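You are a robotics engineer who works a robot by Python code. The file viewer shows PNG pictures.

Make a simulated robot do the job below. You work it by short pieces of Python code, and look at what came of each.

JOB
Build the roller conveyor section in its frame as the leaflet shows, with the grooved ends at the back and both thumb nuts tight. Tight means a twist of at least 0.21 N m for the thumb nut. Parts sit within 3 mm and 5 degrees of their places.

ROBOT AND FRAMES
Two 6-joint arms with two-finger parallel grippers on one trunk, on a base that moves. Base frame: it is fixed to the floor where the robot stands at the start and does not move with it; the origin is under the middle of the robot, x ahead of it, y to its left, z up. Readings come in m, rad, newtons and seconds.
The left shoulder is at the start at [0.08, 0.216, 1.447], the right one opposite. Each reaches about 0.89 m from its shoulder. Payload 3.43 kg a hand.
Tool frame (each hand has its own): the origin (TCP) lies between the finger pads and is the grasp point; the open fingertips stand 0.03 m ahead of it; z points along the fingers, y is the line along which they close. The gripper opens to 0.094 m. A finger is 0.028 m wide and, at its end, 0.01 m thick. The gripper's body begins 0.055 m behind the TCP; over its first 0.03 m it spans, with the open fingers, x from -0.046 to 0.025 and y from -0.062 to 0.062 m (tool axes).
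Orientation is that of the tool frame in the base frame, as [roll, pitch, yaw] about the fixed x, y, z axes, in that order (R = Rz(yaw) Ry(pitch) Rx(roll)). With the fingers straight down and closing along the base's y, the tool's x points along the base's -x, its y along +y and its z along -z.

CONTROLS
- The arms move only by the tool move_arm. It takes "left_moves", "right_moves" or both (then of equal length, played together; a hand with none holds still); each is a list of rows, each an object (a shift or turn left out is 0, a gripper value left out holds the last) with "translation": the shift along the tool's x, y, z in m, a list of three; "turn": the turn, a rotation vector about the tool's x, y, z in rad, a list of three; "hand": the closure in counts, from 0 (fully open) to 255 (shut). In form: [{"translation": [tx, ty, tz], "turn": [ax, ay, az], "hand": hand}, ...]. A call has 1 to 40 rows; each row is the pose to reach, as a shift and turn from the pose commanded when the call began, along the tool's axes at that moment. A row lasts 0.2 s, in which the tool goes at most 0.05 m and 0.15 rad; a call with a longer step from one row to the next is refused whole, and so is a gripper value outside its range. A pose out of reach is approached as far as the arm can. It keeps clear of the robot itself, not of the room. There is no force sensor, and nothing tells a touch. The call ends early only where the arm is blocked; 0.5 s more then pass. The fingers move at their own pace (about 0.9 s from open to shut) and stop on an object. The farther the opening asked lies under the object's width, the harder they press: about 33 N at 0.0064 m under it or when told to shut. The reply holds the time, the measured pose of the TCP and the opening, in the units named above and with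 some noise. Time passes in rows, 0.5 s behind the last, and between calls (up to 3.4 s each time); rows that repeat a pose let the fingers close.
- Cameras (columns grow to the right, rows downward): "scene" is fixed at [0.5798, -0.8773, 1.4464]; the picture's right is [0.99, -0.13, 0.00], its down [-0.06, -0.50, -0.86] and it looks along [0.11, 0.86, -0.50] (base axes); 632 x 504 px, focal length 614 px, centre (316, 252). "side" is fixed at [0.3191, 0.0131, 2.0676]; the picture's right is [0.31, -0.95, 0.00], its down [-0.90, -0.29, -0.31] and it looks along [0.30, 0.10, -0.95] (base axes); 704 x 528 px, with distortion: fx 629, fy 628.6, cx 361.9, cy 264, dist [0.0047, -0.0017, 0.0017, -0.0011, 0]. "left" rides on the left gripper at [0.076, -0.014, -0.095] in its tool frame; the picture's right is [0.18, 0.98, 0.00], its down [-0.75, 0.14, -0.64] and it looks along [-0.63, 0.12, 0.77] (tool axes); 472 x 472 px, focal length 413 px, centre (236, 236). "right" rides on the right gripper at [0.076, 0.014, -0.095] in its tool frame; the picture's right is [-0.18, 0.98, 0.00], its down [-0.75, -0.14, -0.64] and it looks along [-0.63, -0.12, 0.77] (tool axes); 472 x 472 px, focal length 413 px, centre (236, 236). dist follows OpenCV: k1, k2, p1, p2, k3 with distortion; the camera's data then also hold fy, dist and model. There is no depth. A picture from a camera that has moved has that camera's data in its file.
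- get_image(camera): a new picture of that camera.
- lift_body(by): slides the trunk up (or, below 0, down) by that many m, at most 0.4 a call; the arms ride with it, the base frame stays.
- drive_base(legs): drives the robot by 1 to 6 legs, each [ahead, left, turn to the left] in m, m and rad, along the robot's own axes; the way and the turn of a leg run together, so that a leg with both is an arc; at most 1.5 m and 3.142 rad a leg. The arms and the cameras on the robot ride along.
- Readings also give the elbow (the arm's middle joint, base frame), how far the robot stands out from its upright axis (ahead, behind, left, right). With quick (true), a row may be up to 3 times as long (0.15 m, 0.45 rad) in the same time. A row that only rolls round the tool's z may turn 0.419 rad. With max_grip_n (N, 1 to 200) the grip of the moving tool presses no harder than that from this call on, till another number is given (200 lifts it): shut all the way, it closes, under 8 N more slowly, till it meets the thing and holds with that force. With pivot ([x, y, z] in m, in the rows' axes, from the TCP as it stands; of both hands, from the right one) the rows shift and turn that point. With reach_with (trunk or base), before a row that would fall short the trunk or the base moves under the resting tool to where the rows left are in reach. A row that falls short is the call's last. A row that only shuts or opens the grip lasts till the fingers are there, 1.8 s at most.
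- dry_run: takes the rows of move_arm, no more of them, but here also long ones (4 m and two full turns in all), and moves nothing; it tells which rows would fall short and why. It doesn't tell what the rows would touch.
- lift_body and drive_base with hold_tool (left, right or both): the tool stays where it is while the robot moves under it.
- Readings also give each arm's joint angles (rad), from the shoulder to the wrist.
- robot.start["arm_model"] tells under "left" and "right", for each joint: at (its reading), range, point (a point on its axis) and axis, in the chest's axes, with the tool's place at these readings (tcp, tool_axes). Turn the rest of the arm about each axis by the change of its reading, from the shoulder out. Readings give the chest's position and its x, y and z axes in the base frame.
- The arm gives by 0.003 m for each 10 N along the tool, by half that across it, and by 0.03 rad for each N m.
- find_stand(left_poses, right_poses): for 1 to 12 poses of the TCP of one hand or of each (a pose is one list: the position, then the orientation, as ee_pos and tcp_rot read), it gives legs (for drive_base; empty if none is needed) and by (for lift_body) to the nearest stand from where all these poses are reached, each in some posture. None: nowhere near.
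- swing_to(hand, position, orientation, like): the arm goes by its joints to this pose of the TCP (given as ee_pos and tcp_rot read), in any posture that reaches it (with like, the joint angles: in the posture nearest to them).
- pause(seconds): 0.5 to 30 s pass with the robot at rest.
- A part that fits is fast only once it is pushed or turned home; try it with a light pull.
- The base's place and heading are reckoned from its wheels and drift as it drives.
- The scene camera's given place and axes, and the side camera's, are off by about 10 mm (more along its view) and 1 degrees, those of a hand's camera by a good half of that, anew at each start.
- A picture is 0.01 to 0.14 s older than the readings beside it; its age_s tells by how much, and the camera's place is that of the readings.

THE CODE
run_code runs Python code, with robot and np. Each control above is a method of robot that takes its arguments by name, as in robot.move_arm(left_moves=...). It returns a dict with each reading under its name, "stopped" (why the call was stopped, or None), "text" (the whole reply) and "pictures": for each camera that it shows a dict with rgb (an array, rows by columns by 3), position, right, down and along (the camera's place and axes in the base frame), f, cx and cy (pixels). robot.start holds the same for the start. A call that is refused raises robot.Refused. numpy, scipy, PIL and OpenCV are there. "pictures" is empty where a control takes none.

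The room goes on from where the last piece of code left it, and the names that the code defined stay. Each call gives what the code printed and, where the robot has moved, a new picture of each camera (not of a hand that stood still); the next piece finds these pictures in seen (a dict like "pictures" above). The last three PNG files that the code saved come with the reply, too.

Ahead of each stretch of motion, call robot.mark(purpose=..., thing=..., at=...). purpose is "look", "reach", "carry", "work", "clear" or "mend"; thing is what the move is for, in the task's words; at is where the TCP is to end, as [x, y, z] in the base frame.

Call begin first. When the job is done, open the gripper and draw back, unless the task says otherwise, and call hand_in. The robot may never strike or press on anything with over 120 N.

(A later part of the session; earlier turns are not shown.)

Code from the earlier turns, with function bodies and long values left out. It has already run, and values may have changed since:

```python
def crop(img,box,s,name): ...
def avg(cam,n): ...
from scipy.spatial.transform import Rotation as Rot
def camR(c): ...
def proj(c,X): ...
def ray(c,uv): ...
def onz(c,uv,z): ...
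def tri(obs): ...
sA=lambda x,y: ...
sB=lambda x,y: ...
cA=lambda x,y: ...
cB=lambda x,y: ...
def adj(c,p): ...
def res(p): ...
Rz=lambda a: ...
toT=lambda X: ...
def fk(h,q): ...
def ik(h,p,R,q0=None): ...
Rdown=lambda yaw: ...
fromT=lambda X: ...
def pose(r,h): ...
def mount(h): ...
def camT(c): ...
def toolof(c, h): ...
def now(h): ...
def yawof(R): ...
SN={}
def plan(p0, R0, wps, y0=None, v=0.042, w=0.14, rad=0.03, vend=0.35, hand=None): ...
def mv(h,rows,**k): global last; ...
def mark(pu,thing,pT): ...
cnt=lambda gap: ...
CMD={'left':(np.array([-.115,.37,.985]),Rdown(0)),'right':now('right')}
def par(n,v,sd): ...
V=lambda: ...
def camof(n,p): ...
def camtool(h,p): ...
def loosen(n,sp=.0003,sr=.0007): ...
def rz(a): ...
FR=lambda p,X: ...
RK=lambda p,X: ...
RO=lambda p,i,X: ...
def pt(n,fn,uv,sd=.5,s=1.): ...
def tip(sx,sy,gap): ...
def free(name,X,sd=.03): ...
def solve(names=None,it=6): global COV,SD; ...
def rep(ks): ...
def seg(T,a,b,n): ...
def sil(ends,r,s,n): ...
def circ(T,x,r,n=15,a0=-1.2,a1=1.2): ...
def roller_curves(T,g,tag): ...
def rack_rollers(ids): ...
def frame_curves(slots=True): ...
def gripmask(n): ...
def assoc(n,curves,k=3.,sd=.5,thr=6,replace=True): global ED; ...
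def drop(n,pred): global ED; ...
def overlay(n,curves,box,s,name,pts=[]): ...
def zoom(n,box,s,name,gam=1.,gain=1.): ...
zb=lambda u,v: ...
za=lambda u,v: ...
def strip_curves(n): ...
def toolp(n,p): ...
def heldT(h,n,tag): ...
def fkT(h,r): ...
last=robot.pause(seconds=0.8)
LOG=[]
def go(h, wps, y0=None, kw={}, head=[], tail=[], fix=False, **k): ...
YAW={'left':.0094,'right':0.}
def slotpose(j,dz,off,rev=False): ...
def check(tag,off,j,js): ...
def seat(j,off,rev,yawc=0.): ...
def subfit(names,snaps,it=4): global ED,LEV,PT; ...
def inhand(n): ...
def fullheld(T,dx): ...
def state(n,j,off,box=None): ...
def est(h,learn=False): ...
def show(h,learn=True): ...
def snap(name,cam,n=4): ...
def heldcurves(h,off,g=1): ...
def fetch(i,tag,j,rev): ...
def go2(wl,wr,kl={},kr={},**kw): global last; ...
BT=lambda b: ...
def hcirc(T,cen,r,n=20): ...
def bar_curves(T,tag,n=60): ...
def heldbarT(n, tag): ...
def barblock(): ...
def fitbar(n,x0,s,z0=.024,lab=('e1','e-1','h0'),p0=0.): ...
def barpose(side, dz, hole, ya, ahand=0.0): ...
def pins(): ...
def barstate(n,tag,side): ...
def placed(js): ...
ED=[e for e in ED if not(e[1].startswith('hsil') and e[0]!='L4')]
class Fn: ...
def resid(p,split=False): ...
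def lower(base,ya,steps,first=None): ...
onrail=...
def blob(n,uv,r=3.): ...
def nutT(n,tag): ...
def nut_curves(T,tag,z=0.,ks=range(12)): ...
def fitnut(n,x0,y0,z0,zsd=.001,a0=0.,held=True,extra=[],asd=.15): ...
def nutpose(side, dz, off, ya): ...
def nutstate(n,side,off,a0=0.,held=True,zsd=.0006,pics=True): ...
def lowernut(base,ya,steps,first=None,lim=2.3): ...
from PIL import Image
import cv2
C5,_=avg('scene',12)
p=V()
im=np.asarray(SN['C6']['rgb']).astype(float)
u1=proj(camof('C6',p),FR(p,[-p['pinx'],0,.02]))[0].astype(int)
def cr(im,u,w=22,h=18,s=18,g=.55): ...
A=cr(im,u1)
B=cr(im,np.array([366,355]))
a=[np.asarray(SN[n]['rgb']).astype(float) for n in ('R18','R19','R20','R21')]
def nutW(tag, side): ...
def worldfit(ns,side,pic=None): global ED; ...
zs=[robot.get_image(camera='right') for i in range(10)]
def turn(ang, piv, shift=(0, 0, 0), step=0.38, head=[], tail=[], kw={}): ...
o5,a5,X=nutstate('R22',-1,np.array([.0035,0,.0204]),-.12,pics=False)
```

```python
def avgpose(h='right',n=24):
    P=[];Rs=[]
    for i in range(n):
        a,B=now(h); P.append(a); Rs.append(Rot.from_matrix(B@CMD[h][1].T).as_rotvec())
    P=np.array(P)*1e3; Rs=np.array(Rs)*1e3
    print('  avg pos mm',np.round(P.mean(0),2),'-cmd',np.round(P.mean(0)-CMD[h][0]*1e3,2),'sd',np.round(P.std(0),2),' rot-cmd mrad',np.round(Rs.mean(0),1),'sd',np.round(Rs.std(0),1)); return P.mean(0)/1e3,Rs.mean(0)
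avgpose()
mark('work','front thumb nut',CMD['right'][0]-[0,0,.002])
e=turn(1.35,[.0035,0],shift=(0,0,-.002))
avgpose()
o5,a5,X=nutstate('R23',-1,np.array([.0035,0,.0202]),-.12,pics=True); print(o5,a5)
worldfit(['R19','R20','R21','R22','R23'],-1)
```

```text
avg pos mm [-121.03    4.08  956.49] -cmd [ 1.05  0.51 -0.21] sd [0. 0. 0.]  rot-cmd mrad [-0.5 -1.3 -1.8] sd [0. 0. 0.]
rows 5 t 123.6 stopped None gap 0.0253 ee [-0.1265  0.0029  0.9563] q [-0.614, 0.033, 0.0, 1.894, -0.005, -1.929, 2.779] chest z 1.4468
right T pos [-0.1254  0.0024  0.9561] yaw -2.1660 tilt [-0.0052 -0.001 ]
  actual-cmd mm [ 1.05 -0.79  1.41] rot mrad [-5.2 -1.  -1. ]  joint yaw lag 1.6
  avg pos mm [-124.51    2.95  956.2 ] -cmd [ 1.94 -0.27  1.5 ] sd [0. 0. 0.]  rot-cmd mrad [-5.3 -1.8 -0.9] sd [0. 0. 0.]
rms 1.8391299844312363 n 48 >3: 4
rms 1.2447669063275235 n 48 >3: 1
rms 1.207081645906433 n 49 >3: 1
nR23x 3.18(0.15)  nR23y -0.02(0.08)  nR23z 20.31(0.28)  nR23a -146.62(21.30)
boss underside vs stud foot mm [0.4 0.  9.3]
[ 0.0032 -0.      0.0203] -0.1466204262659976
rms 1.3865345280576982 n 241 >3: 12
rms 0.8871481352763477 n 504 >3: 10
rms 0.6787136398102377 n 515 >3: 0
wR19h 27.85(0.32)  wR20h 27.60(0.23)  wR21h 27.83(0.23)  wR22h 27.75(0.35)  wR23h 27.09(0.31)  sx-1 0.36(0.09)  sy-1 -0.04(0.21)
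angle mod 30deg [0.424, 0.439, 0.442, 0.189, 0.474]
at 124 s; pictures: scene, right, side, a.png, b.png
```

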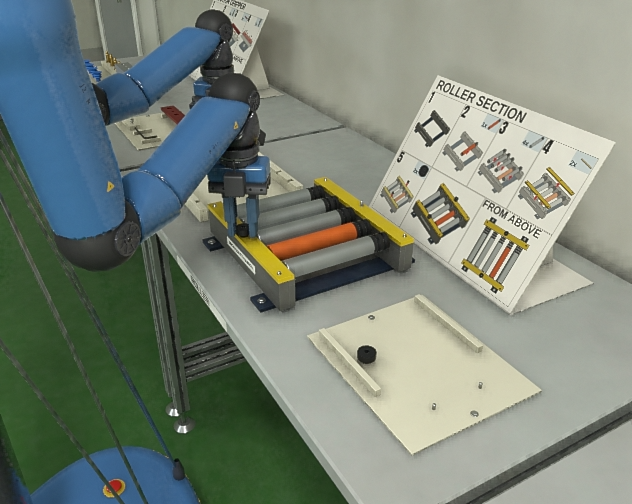

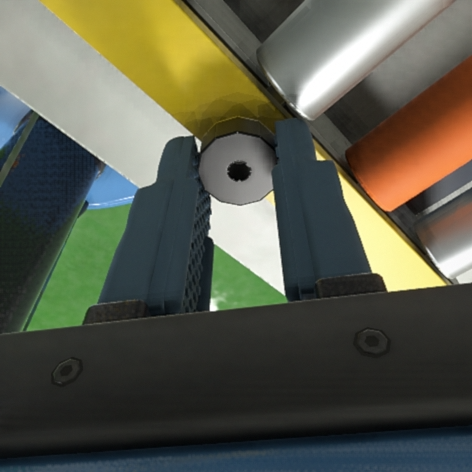

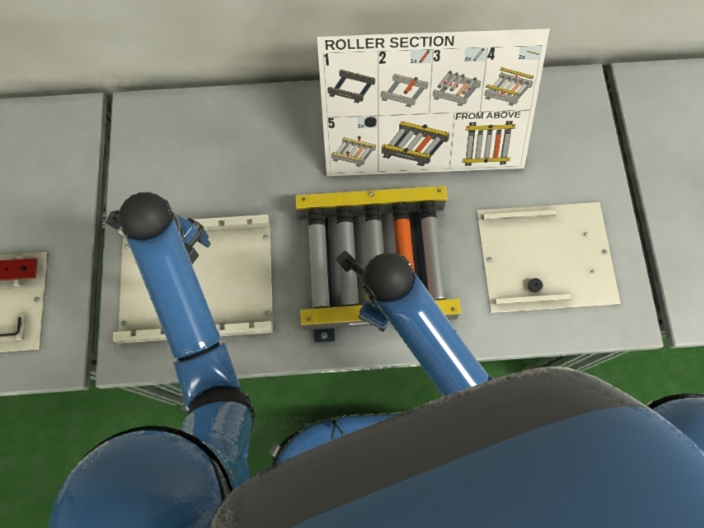

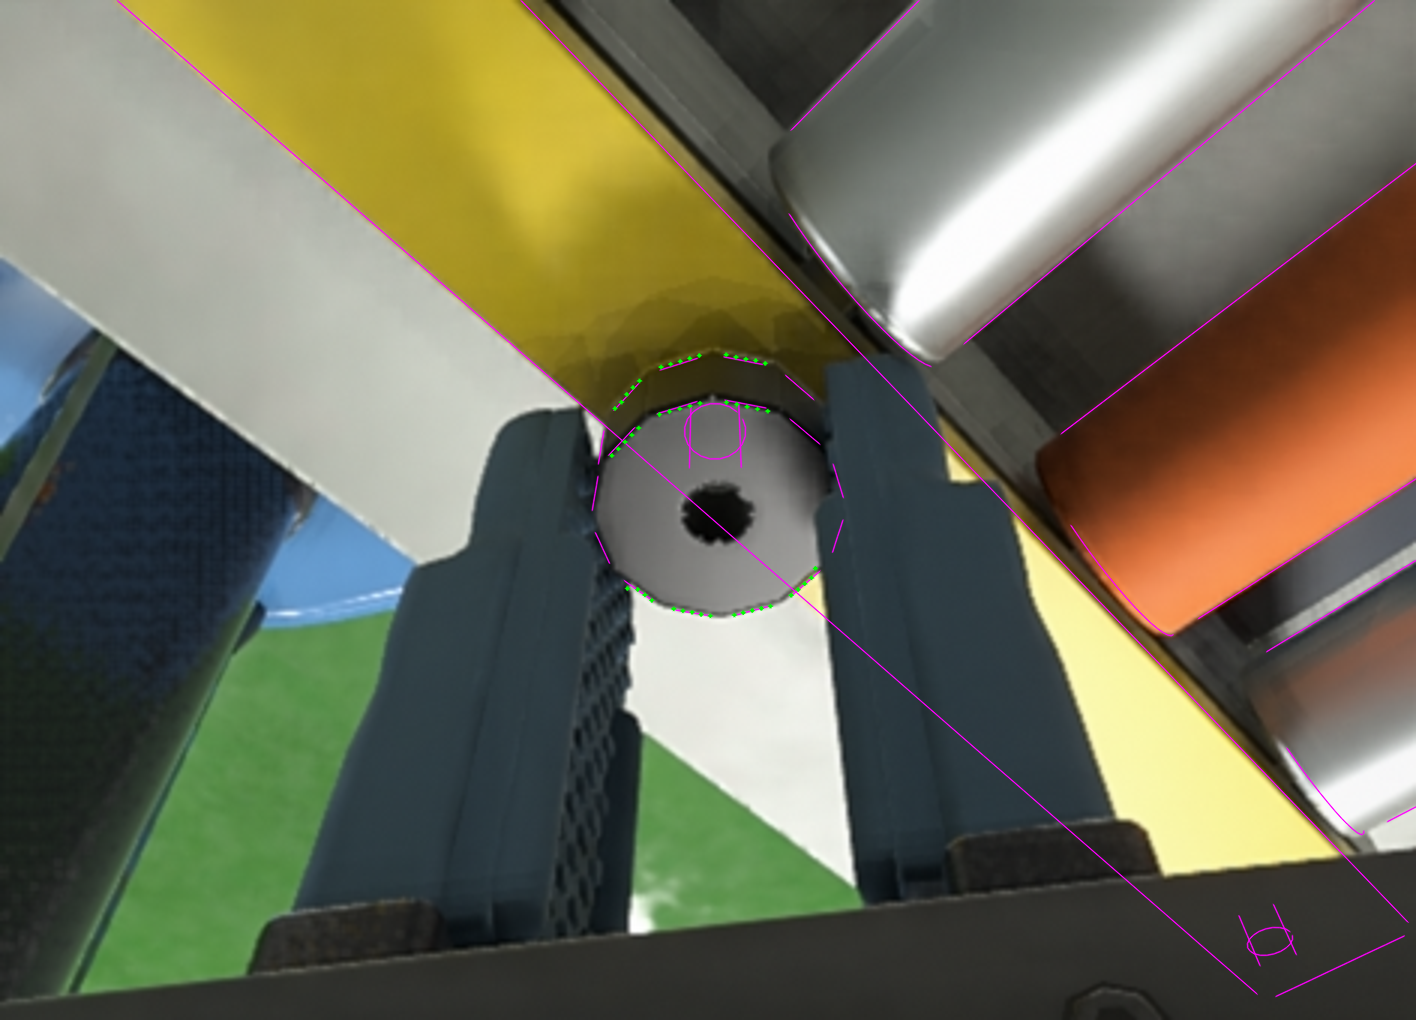

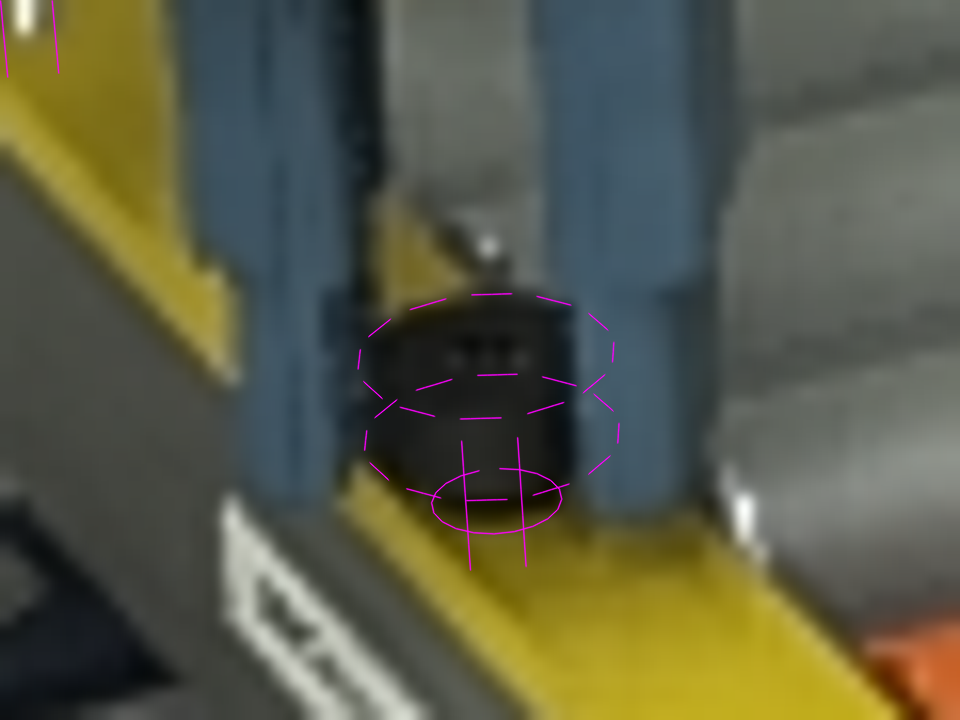

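```python
tgt=np.array([-.1240,.0058,.9547]); mark('work','front thumb nut',tgt)
e=turn(-5.5,None,shift=tgt-CMD['right'][0],step=.41,head=[cnt(.038)],tail=[255])
o3,a3,X=nutstate('R24',-1,np.array([.0,0,.0195]),0.1,pics=False); print(o3,a3)
e=turn(3.4,None,shift=(0,0,-.001),step=.40)
o4,a4,X=nutstate('R25',-1,o3,a3-.05,pics=False)
print(o4,a4)
worldfit(['R20','R21','R22','R23','R24','R25'],-1,'a.png')
```

```text
rows 17 t 128.7 stopped None gap 0.0254 ee [-0.1247  0.0053  0.9568] q [-0.614, 0.04, 0.0, 1.883, 0.002, -1.925, -2.721] chest z 1.4468
right T pos [-0.124   0.005   0.9554] yaw -2.9461 tilt [0.     0.0024]
  actual-cmd mm [ 0.03 -0.82  0.72] rot mrad [0.  2.4 2.1]  joint yaw lag 1.6
rms 0.7559581951979101 n 46 >3: 0
rms 0.7378493746022946 n 47 >3: 0
rms 0.739197248792951 n 47 >3: 0
nR24x 0.78(0.15)  nR24y -0.11(0.07)  nR24z 19.39(0.27)  nR24a 138.52(19.89)
boss underside vs stud foot mm [0.4 0.1 9.5]
[ 0.0008 -0.0001  0.0194] 0.1385153763351389
rows 10 t 131.1 stopped None gap 0.0253 ee [-0.1229  0.0059  0.9557] q [-0.613, 0.038, 0.0, 1.881, -0.002, -1.918, 0.682] chest z 1.4469
right T pos [-0.1229  0.0048  0.9545] yaw -0.0687 tilt [-0.0003 -0.0025]
  actual-cmd mm [ 1.12 -1.01  0.79] rot mrad [-0.3 -2.5 -3.7]  joint yaw lag -2.4
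rms 1.9854302773873136 n 45 >3: 7
rms 1.819721585807194 n 46 >3: 6
rms 0.41253376990038476 n 40 >3: 0
nR25x 0.93(0.15)  nR25y -0.07(0.09)  nR25z 19.29(0.27)  nR25a 127.81(21.10)
boss underside vs stud foot mm [ 0.2 -0.4  8.7]
[ 0.0009 -0.0001  0.0193] 0.12780879017305535
rms 1.3240463215556324 n 284 >3: 16
rms 0.8282403528668463 n 661 >3: 12
rms 0.5668372193089172 n 664 >3: 0
wR20h 27.61(0.23)  wR21h 27.82(0.22)  wR22h 27.74(0.34)  wR23h 27.11(0.31)  wR24h 26.85(0.22)  wR25h 26.64(0.22)  sx-1 0.36(0.09)  sy-1 0.02(0.19)
angle mod 30deg [0.437, 0.442, 0.189, 0.474, 0.487, 0.221]
at 131 s; pictures: scene, right, side, a.png
```

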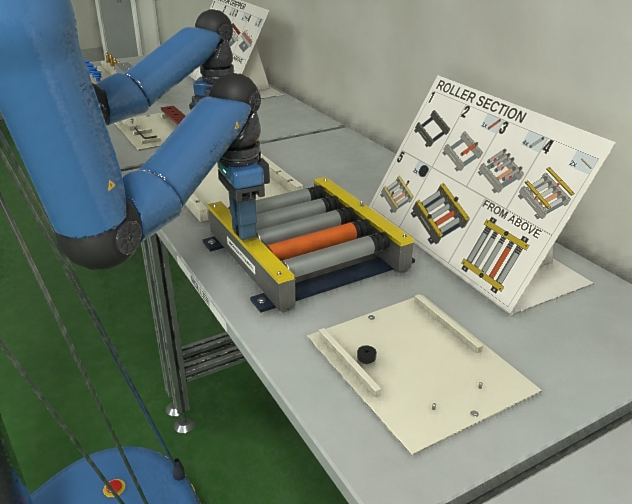

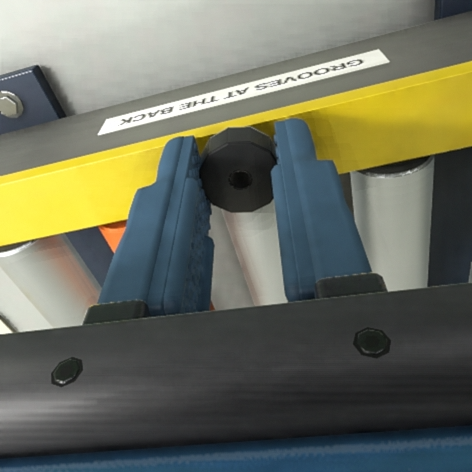

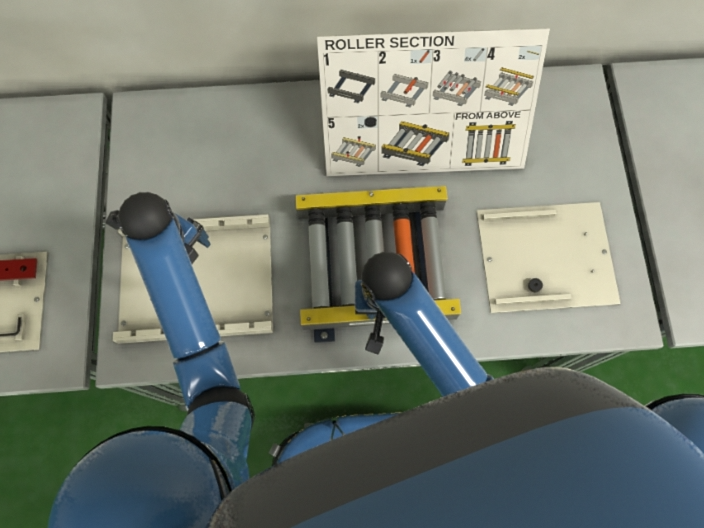

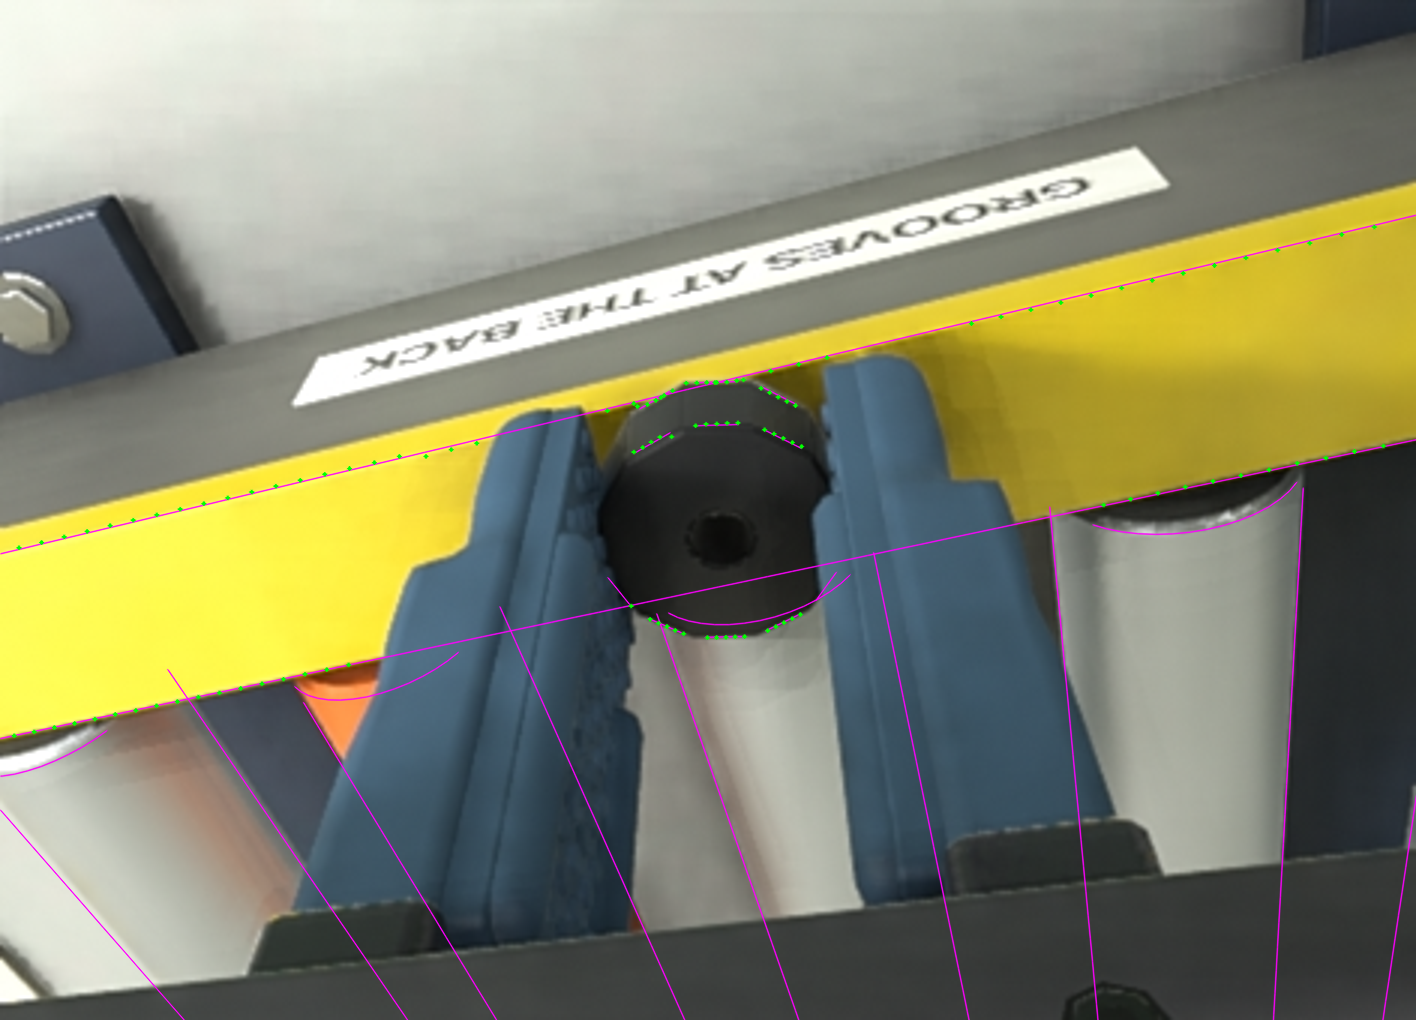

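```python
e=turn(2.0,None,step=.40)
o4,a4,X=nutstate('R26',-1,o4,a4,pics=True)
print(o4,a4)
worldfit(['R23','R24','R25','R26'],-1)
```

```text
rows 6 t 132.6 stopped None gap 0.0253 ee [-0.1235  0.0044  0.9547] q [-0.614, 0.037, 0.0, 1.885, -0.002, -1.922, 2.683] chest z 1.4461
right T pos [-0.1237  0.0045  0.9541] yaw -2.0681 tilt [-0.0016 -0.0008]
  actual-cmd mm [ 0.29 -1.3   0.45] rot mrad [-1.6 -0.8 -3.1]  joint yaw lag -2.4
rms 1.4828987560721838 n 48 >3: 3
rms 1.3069013107837981 n 49 >3: 1
rms 1.1666163574257171 n 49 >3: 1
nR26x 0.21(0.16)  nR26y 0.01(0.08)  nR26z 19.63(0.28)  nR26a 138.65(21.15)
boss underside vs stud foot mm [ 0.4 -0.3  8. ]
[0.0002 0.     0.0196] 0.13864553205219762
rms 1.6250140178910482 n 192 >3: 15
rms 0.893931533550507 n 417 >3: 4
rms 0.7646420278392001 n 423 >3: 0
wR23h 27.23(0.33)  wR24h 27.03(0.24)  wR25h 26.48(0.24)  wR26h 25.98(0.36)  sx-1 0.46(0.10)  sy-1 -0.28(0.23)
angle mod 30deg [0.477, 0.49, 0.221, 0.118]
at 133 s; pictures: scene, right, side, a.png, b.png
```

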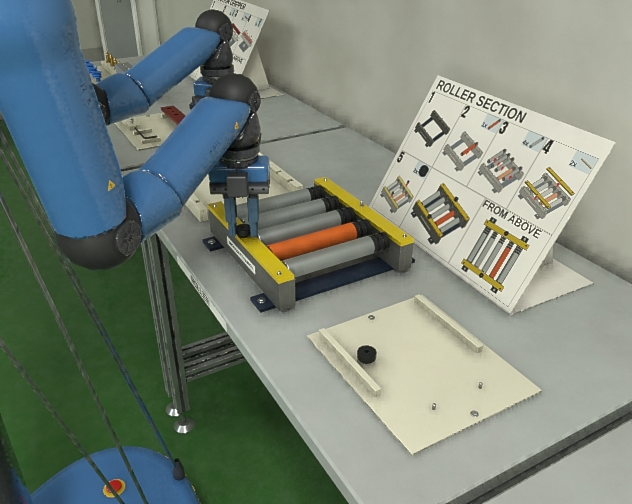

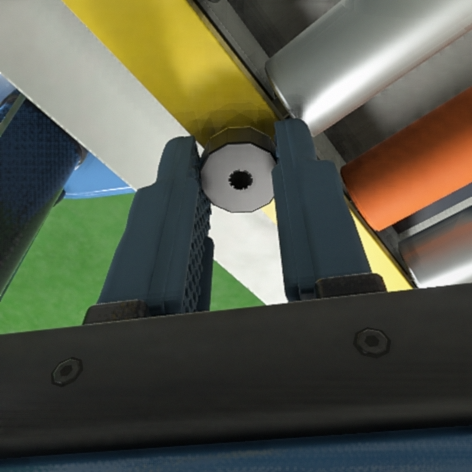

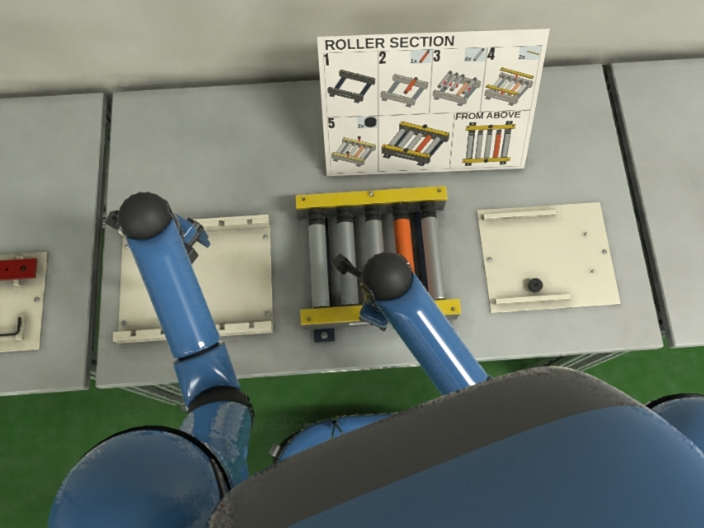

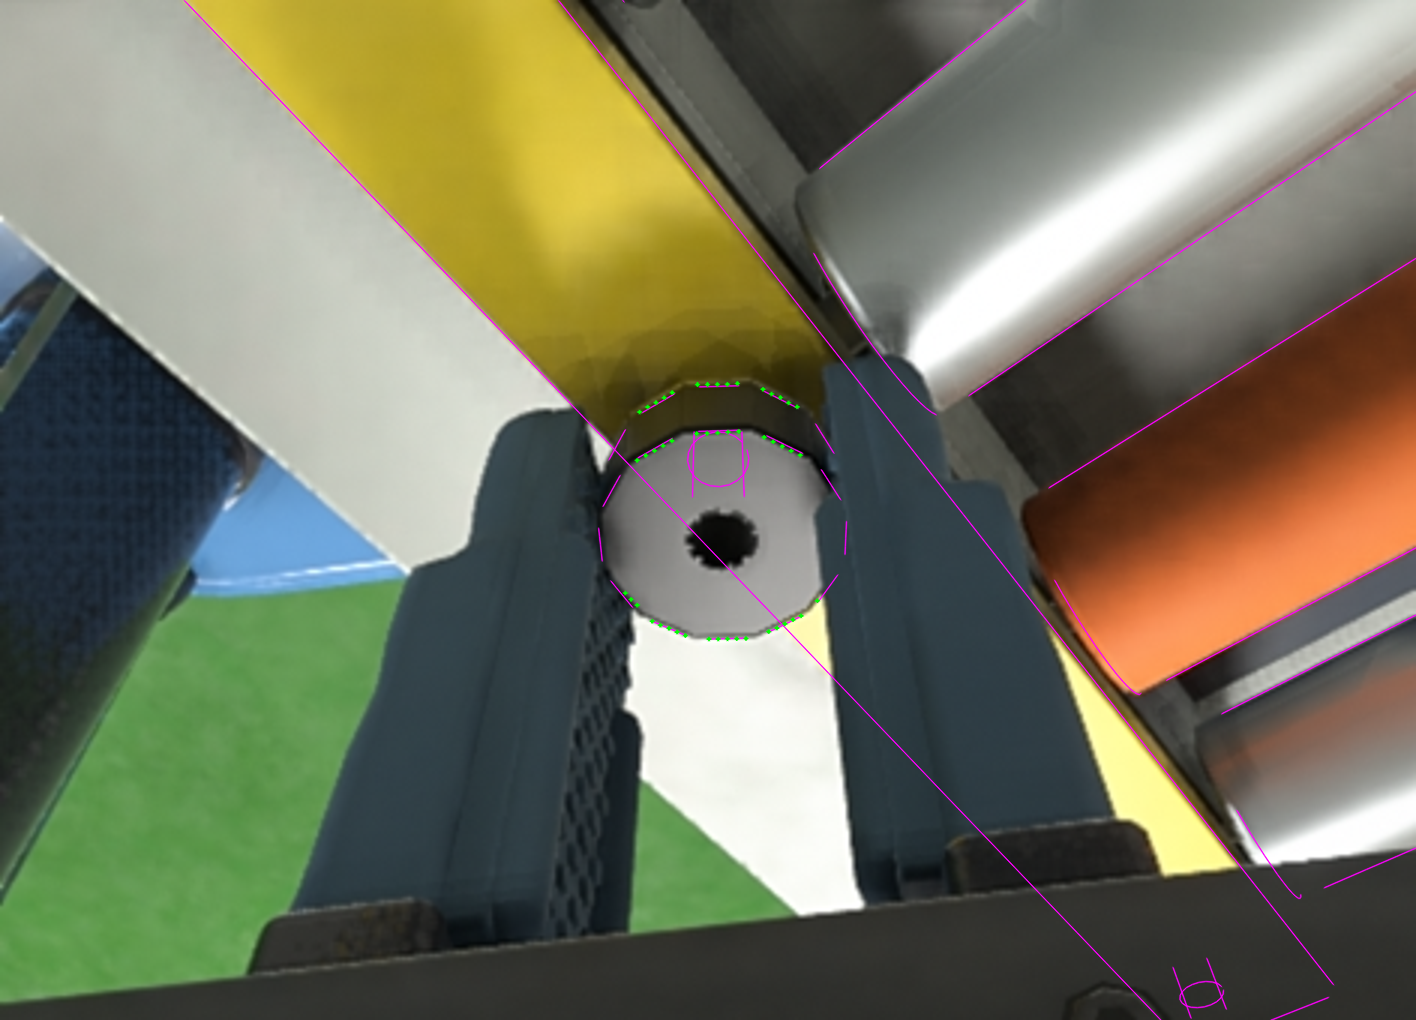

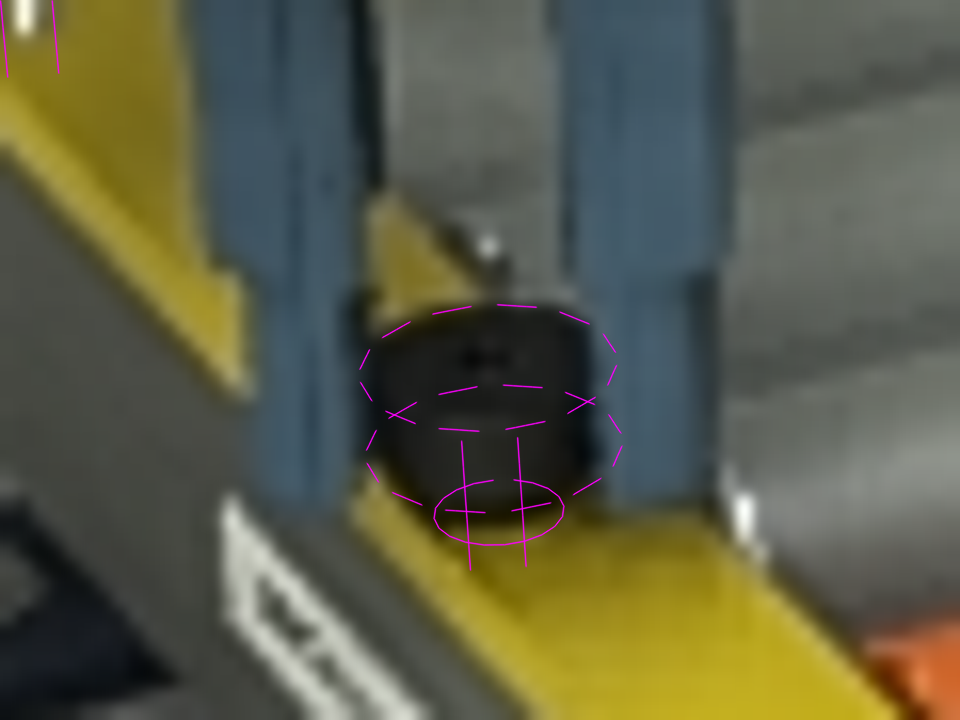

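```python
p=V(); print({k:round(p[k],4) for k in ('tz','bz','tFLZ','tFRZ','tBRZ','tscrZ','n1Z','n2Z','Bz','Bt','fz','studh','pinh','rackscrZ')})
S,_=avg('side',10); C,_=avg('scene',10)
A=cv2.resize(C['rgb'][150:225,380:440],None,fx=11,fy=11,interpolation=cv2.INTER_CUBIC)
B=cv2.resize(S['rgb'][105:180,325:385],None,fx=11,fy=11,interpolation=cv2.INTER_CUBIC)
Image.fromarray(np.hstack([A,B])).save('a.png')
ims=[]
for n in ('R12','R13','R14','R15'): ims.append(cv2.resize(SN[n]['rgb'],None,fx=1.5,fy=1.5,interpolation=cv2.INTER_CUBIC))
Image.fromarray(np.vstack([np.hstack(ims[:2]),np.hstack(ims[2:])])).save('b.png')
```

```text
{'tz': 0.855, 'bz': -0.055, 'tFLZ': 0.8522, 'tFRZ': 0.8522, 'tBRZ': 0.8522, 'tscrZ': 0.8538, 'n1Z': 0.8705, 'n2Z': 0.8705, 'Bz': 0.8612, 'Bt': 0.008, 'fz': 0.9085, 'studh': 0.017, 'pinh': 0.012, 'rackscrZ': 0.8528}
at 133 s; pictures: a.png, b.png
```

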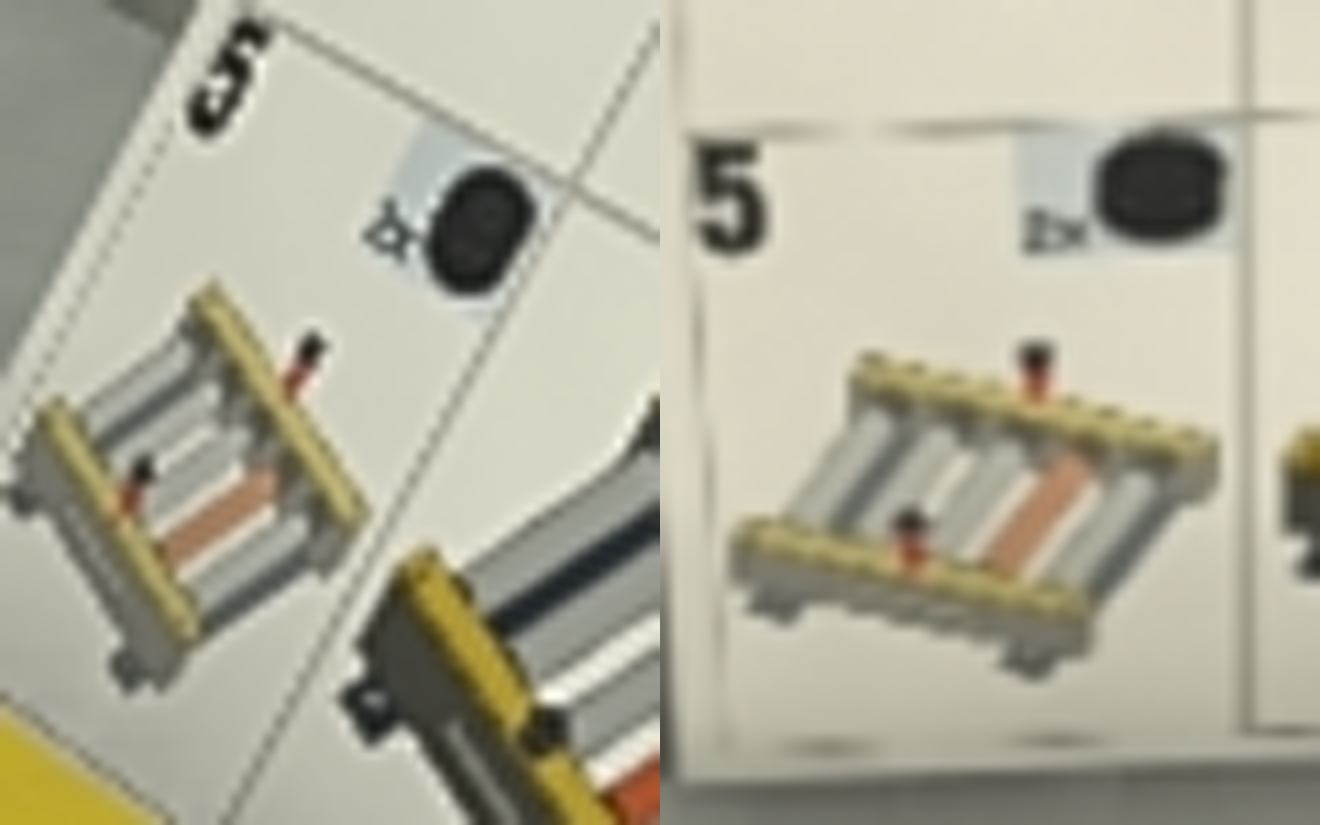

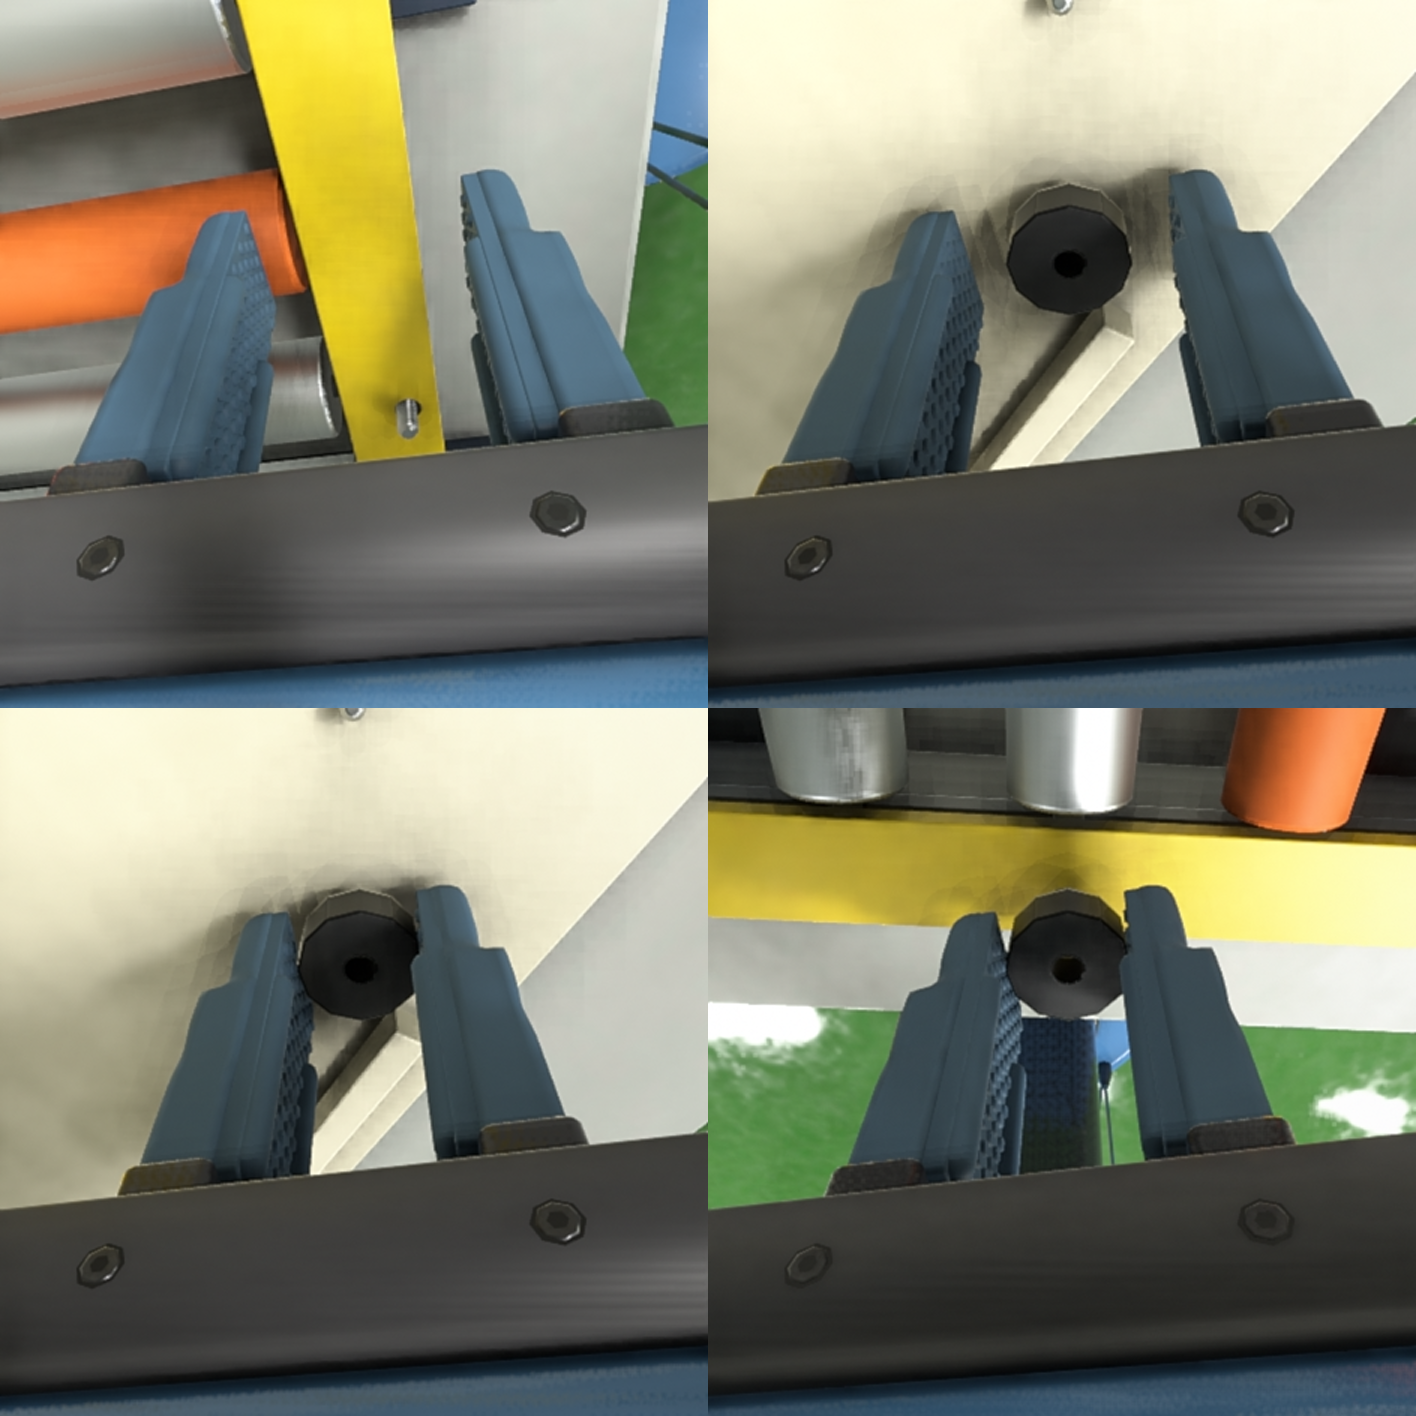

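```python
mark('work','front thumb nut',CMD['right'][0]-[0,0,.001])
e=turn(-5.45,None,step=.41,head=[cnt(.038)],tail=[255])
o3,a3,X=nutstate('R27',-1,np.array([.0005,0,.0195]),((a4+5.45+.26)%(np.pi/6))-.26,pics=False); print(o3,a3)
e=turn(3.4,None,shift=(0,0,-.001),step=.40)
o4,a4,X=nutstate('R28',-1,o3,a3-.03,pics=False)
print(o4,a4)
worldfit(['R24','R25','R26','R27','R28'],-1,'a.png')
```

```text
rows 17 t 138.0 stopped None gap 0.0254 ee [-0.1255  0.005   0.9548] q [-0.616, 0.038, 0.0, 1.881, 0.0, -1.92, -2.765] chest z 1.4466
right T pos [-0.1244  0.0053  0.9538] yaw -2.9015 tilt [-0.0009  0.0005]
  actual-cmd mm [-0.39 -0.52  0.13] rot mrad [-0.9  0.5 -3.3]  joint yaw lag -2.4
rms 0.6495010337977595 n 47 >3: 0
rms 0.7334178119974447 n 48 >3: 0
rms 0.6715274970844902 n 48 >3: 0
nR27x 1.74(0.15)  nR27y -0.13(0.08)  nR27z 18.99(0.26)  nR27a -149.59(19.64)
boss underside vs stud foot mm [1.  0.7 8.3]
[ 0.0017 -0.0001  0.019 ] -0.14959387945136154
rows 10 t 140.4 stopped None gap 0.0254 ee [-0.1225  0.005   0.9541] q [-0.616, 0.037, 0.0, 1.881, -0.003, -1.913, 0.634] chest z 1.4465
right T pos [-0.1229  0.0056  0.9535] yaw -0.0190 tilt [ 0.0004 -0.0052]
  actual-cmd mm [ 1.12 -0.24  0.83] rot mrad [ 0.4 -5.2 -4. ]  joint yaw lag -1.4
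rms 1.8792967457121568 n 46 >3: 5
rms 1.7541217875296116 n 45 >3: 5
rms 0.6866455212331831 n 44 >3: 0
nR28x 1.91(0.15)  nR28y -0.06(0.09)  nR28z 18.80(0.27)  nR28a -134.62(20.52)
boss underside vs stud foot mm [-0.8  0.4  8.2]
[ 0.0019 -0.0001  0.0188] -0.1346173985461137
rms 1.4746051821851358 n 227 >3: 14
rms 0.8204279708765447 n 557 >3: 6
rms 0.6434816593027862 n 559 >3: 0
wR24h 27.07(0.24)  wR25h 26.46(0.23)  wR26h 26.12(0.35)  wR27h 26.02(0.24)  wR28h 25.63(0.23)  sx-1 0.48(0.10)  sy-1 0.01(0.21)
angle mod 30deg [0.49, 0.216, 0.116, 0.147, 0.426]
at 140 s; pictures: scene, right, side, a.png
```

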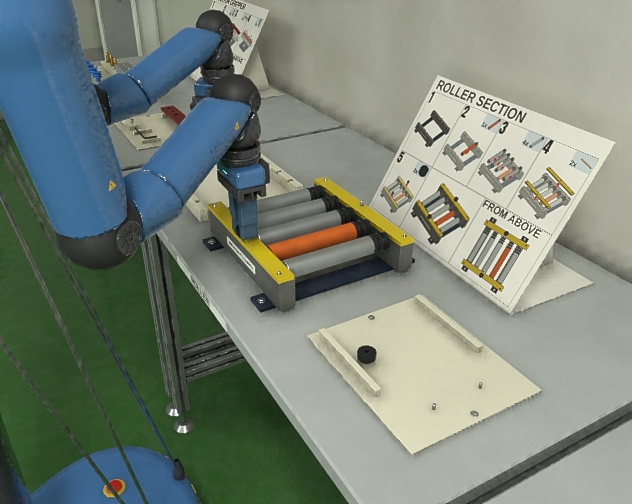

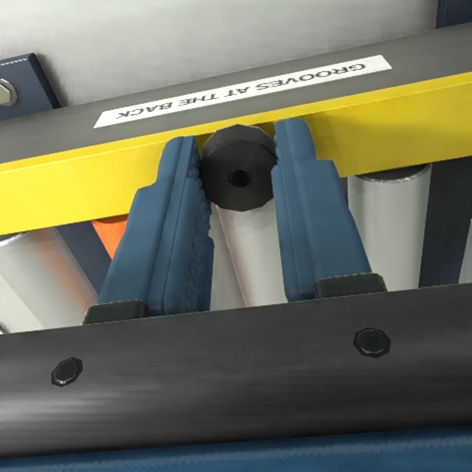

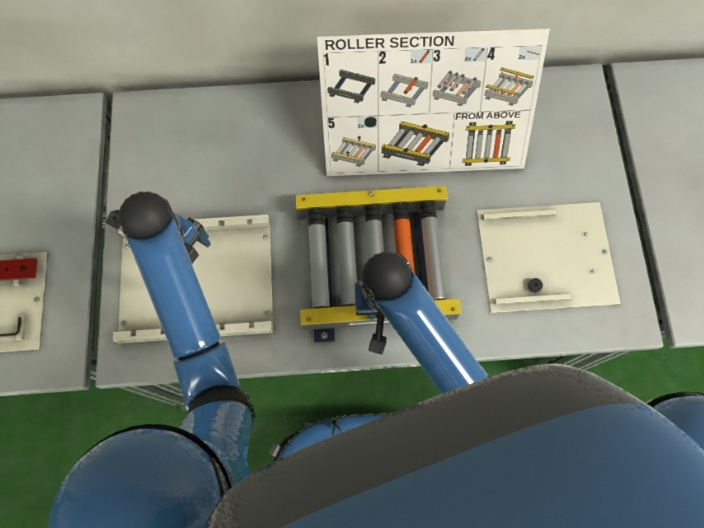

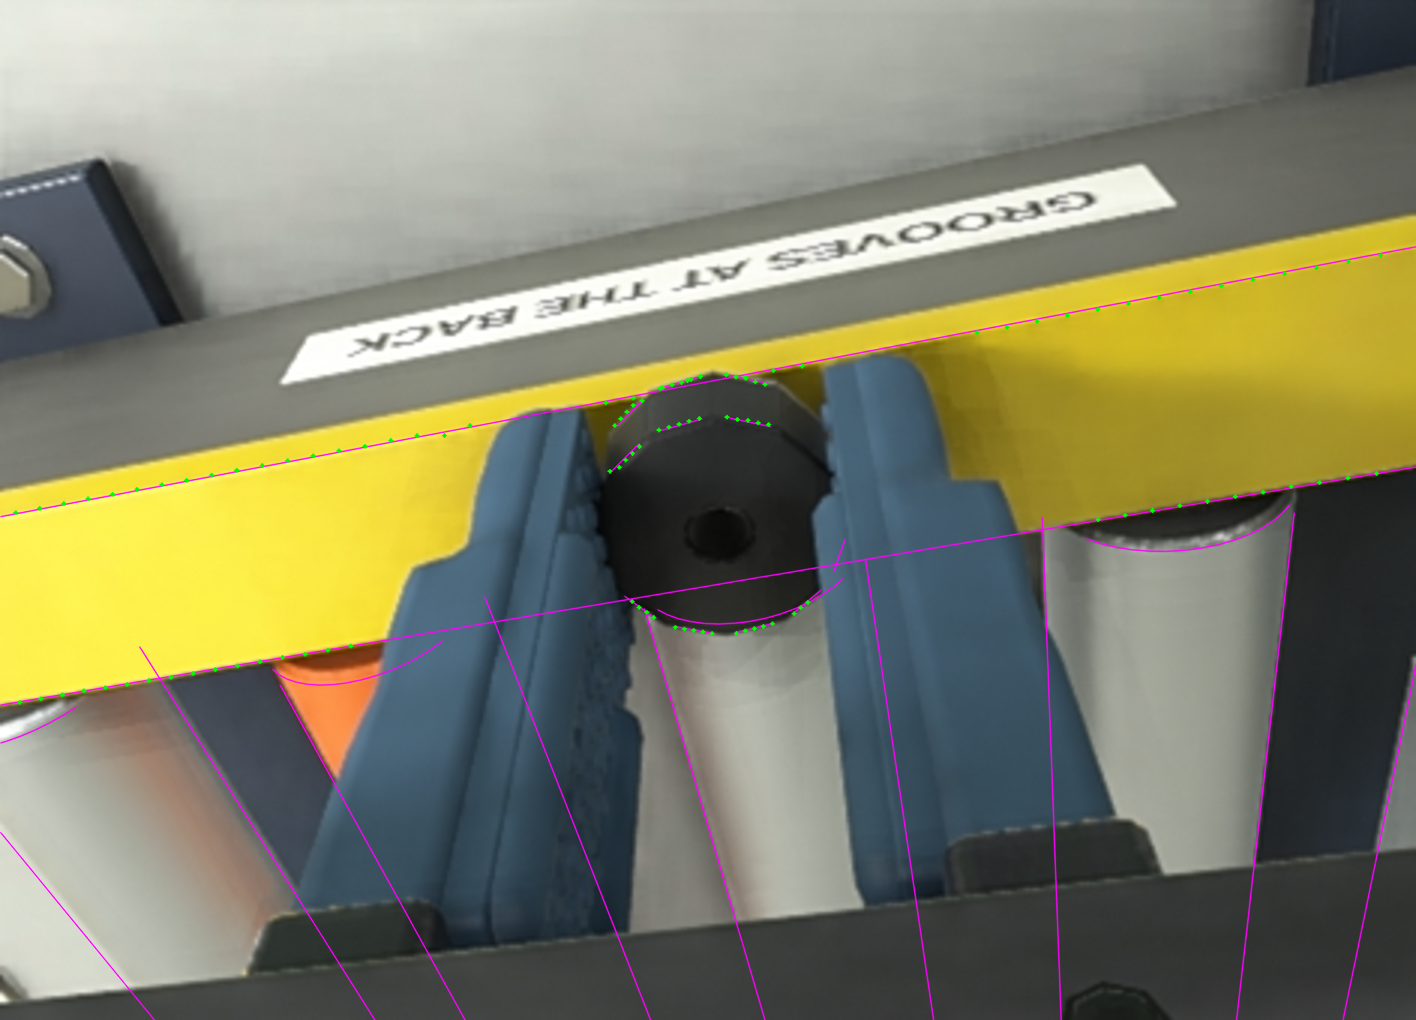

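```python
e=turn(2.2,[.001,0],step=.40)
o4,a4,X=nutstate('R29',-1,o4,a4,pics=True)
print(o4,a4)
worldfit(['R26','R27','R28','R29'],-1)
```

```text
rows 7 t 142.1 stopped None gap 0.0254 ee [-0.1243  0.0043  0.9532] q [-0.616, 0.035, 0.0, 1.881, -0.005, -1.918, 2.831] chest z 1.447
right T pos [-0.1241  0.0041  0.9532] yaw -2.2151 tilt [-0.0048 -0.0014]
  actual-cmd mm [ 1.48 -0.93  0.48] rot mrad [-4.8 -1.4 -0.1]  joint yaw lag 1.6
rms 2.1273677154991426 n 49 >3: 8
rms 1.6577864299825409 n 48 >3: 5
rms 1.2310969621971857 n 49 >3: 1
nR29x 1.24(0.16)  nR29y 0.16(0.08)  nR29z 19.11(0.28)  nR29a -126.50(21.10)
boss underside vs stud foot mm [ 0.8 -0.   7.6]
[0.0012 0.0002 0.0191] -0.12649885488144696
rms 1.749732189301588 n 192 >3: 18
rms 0.8578121986103054 n 420 >3: 4
rms 0.7851946170815979 n 421 >3: 0
wR26h 26.19(0.36)  wR27h 26.08(0.24)  wR28h 25.58(0.23)  wR29h 25.52(0.31)  sx-1 0.52(0.11)  sy-1 0.00(0.23)
angle mod 30deg [0.117, 0.147, 0.425, 0.015]
at 142 s; pictures: scene, right, side, a.png, b.png
```

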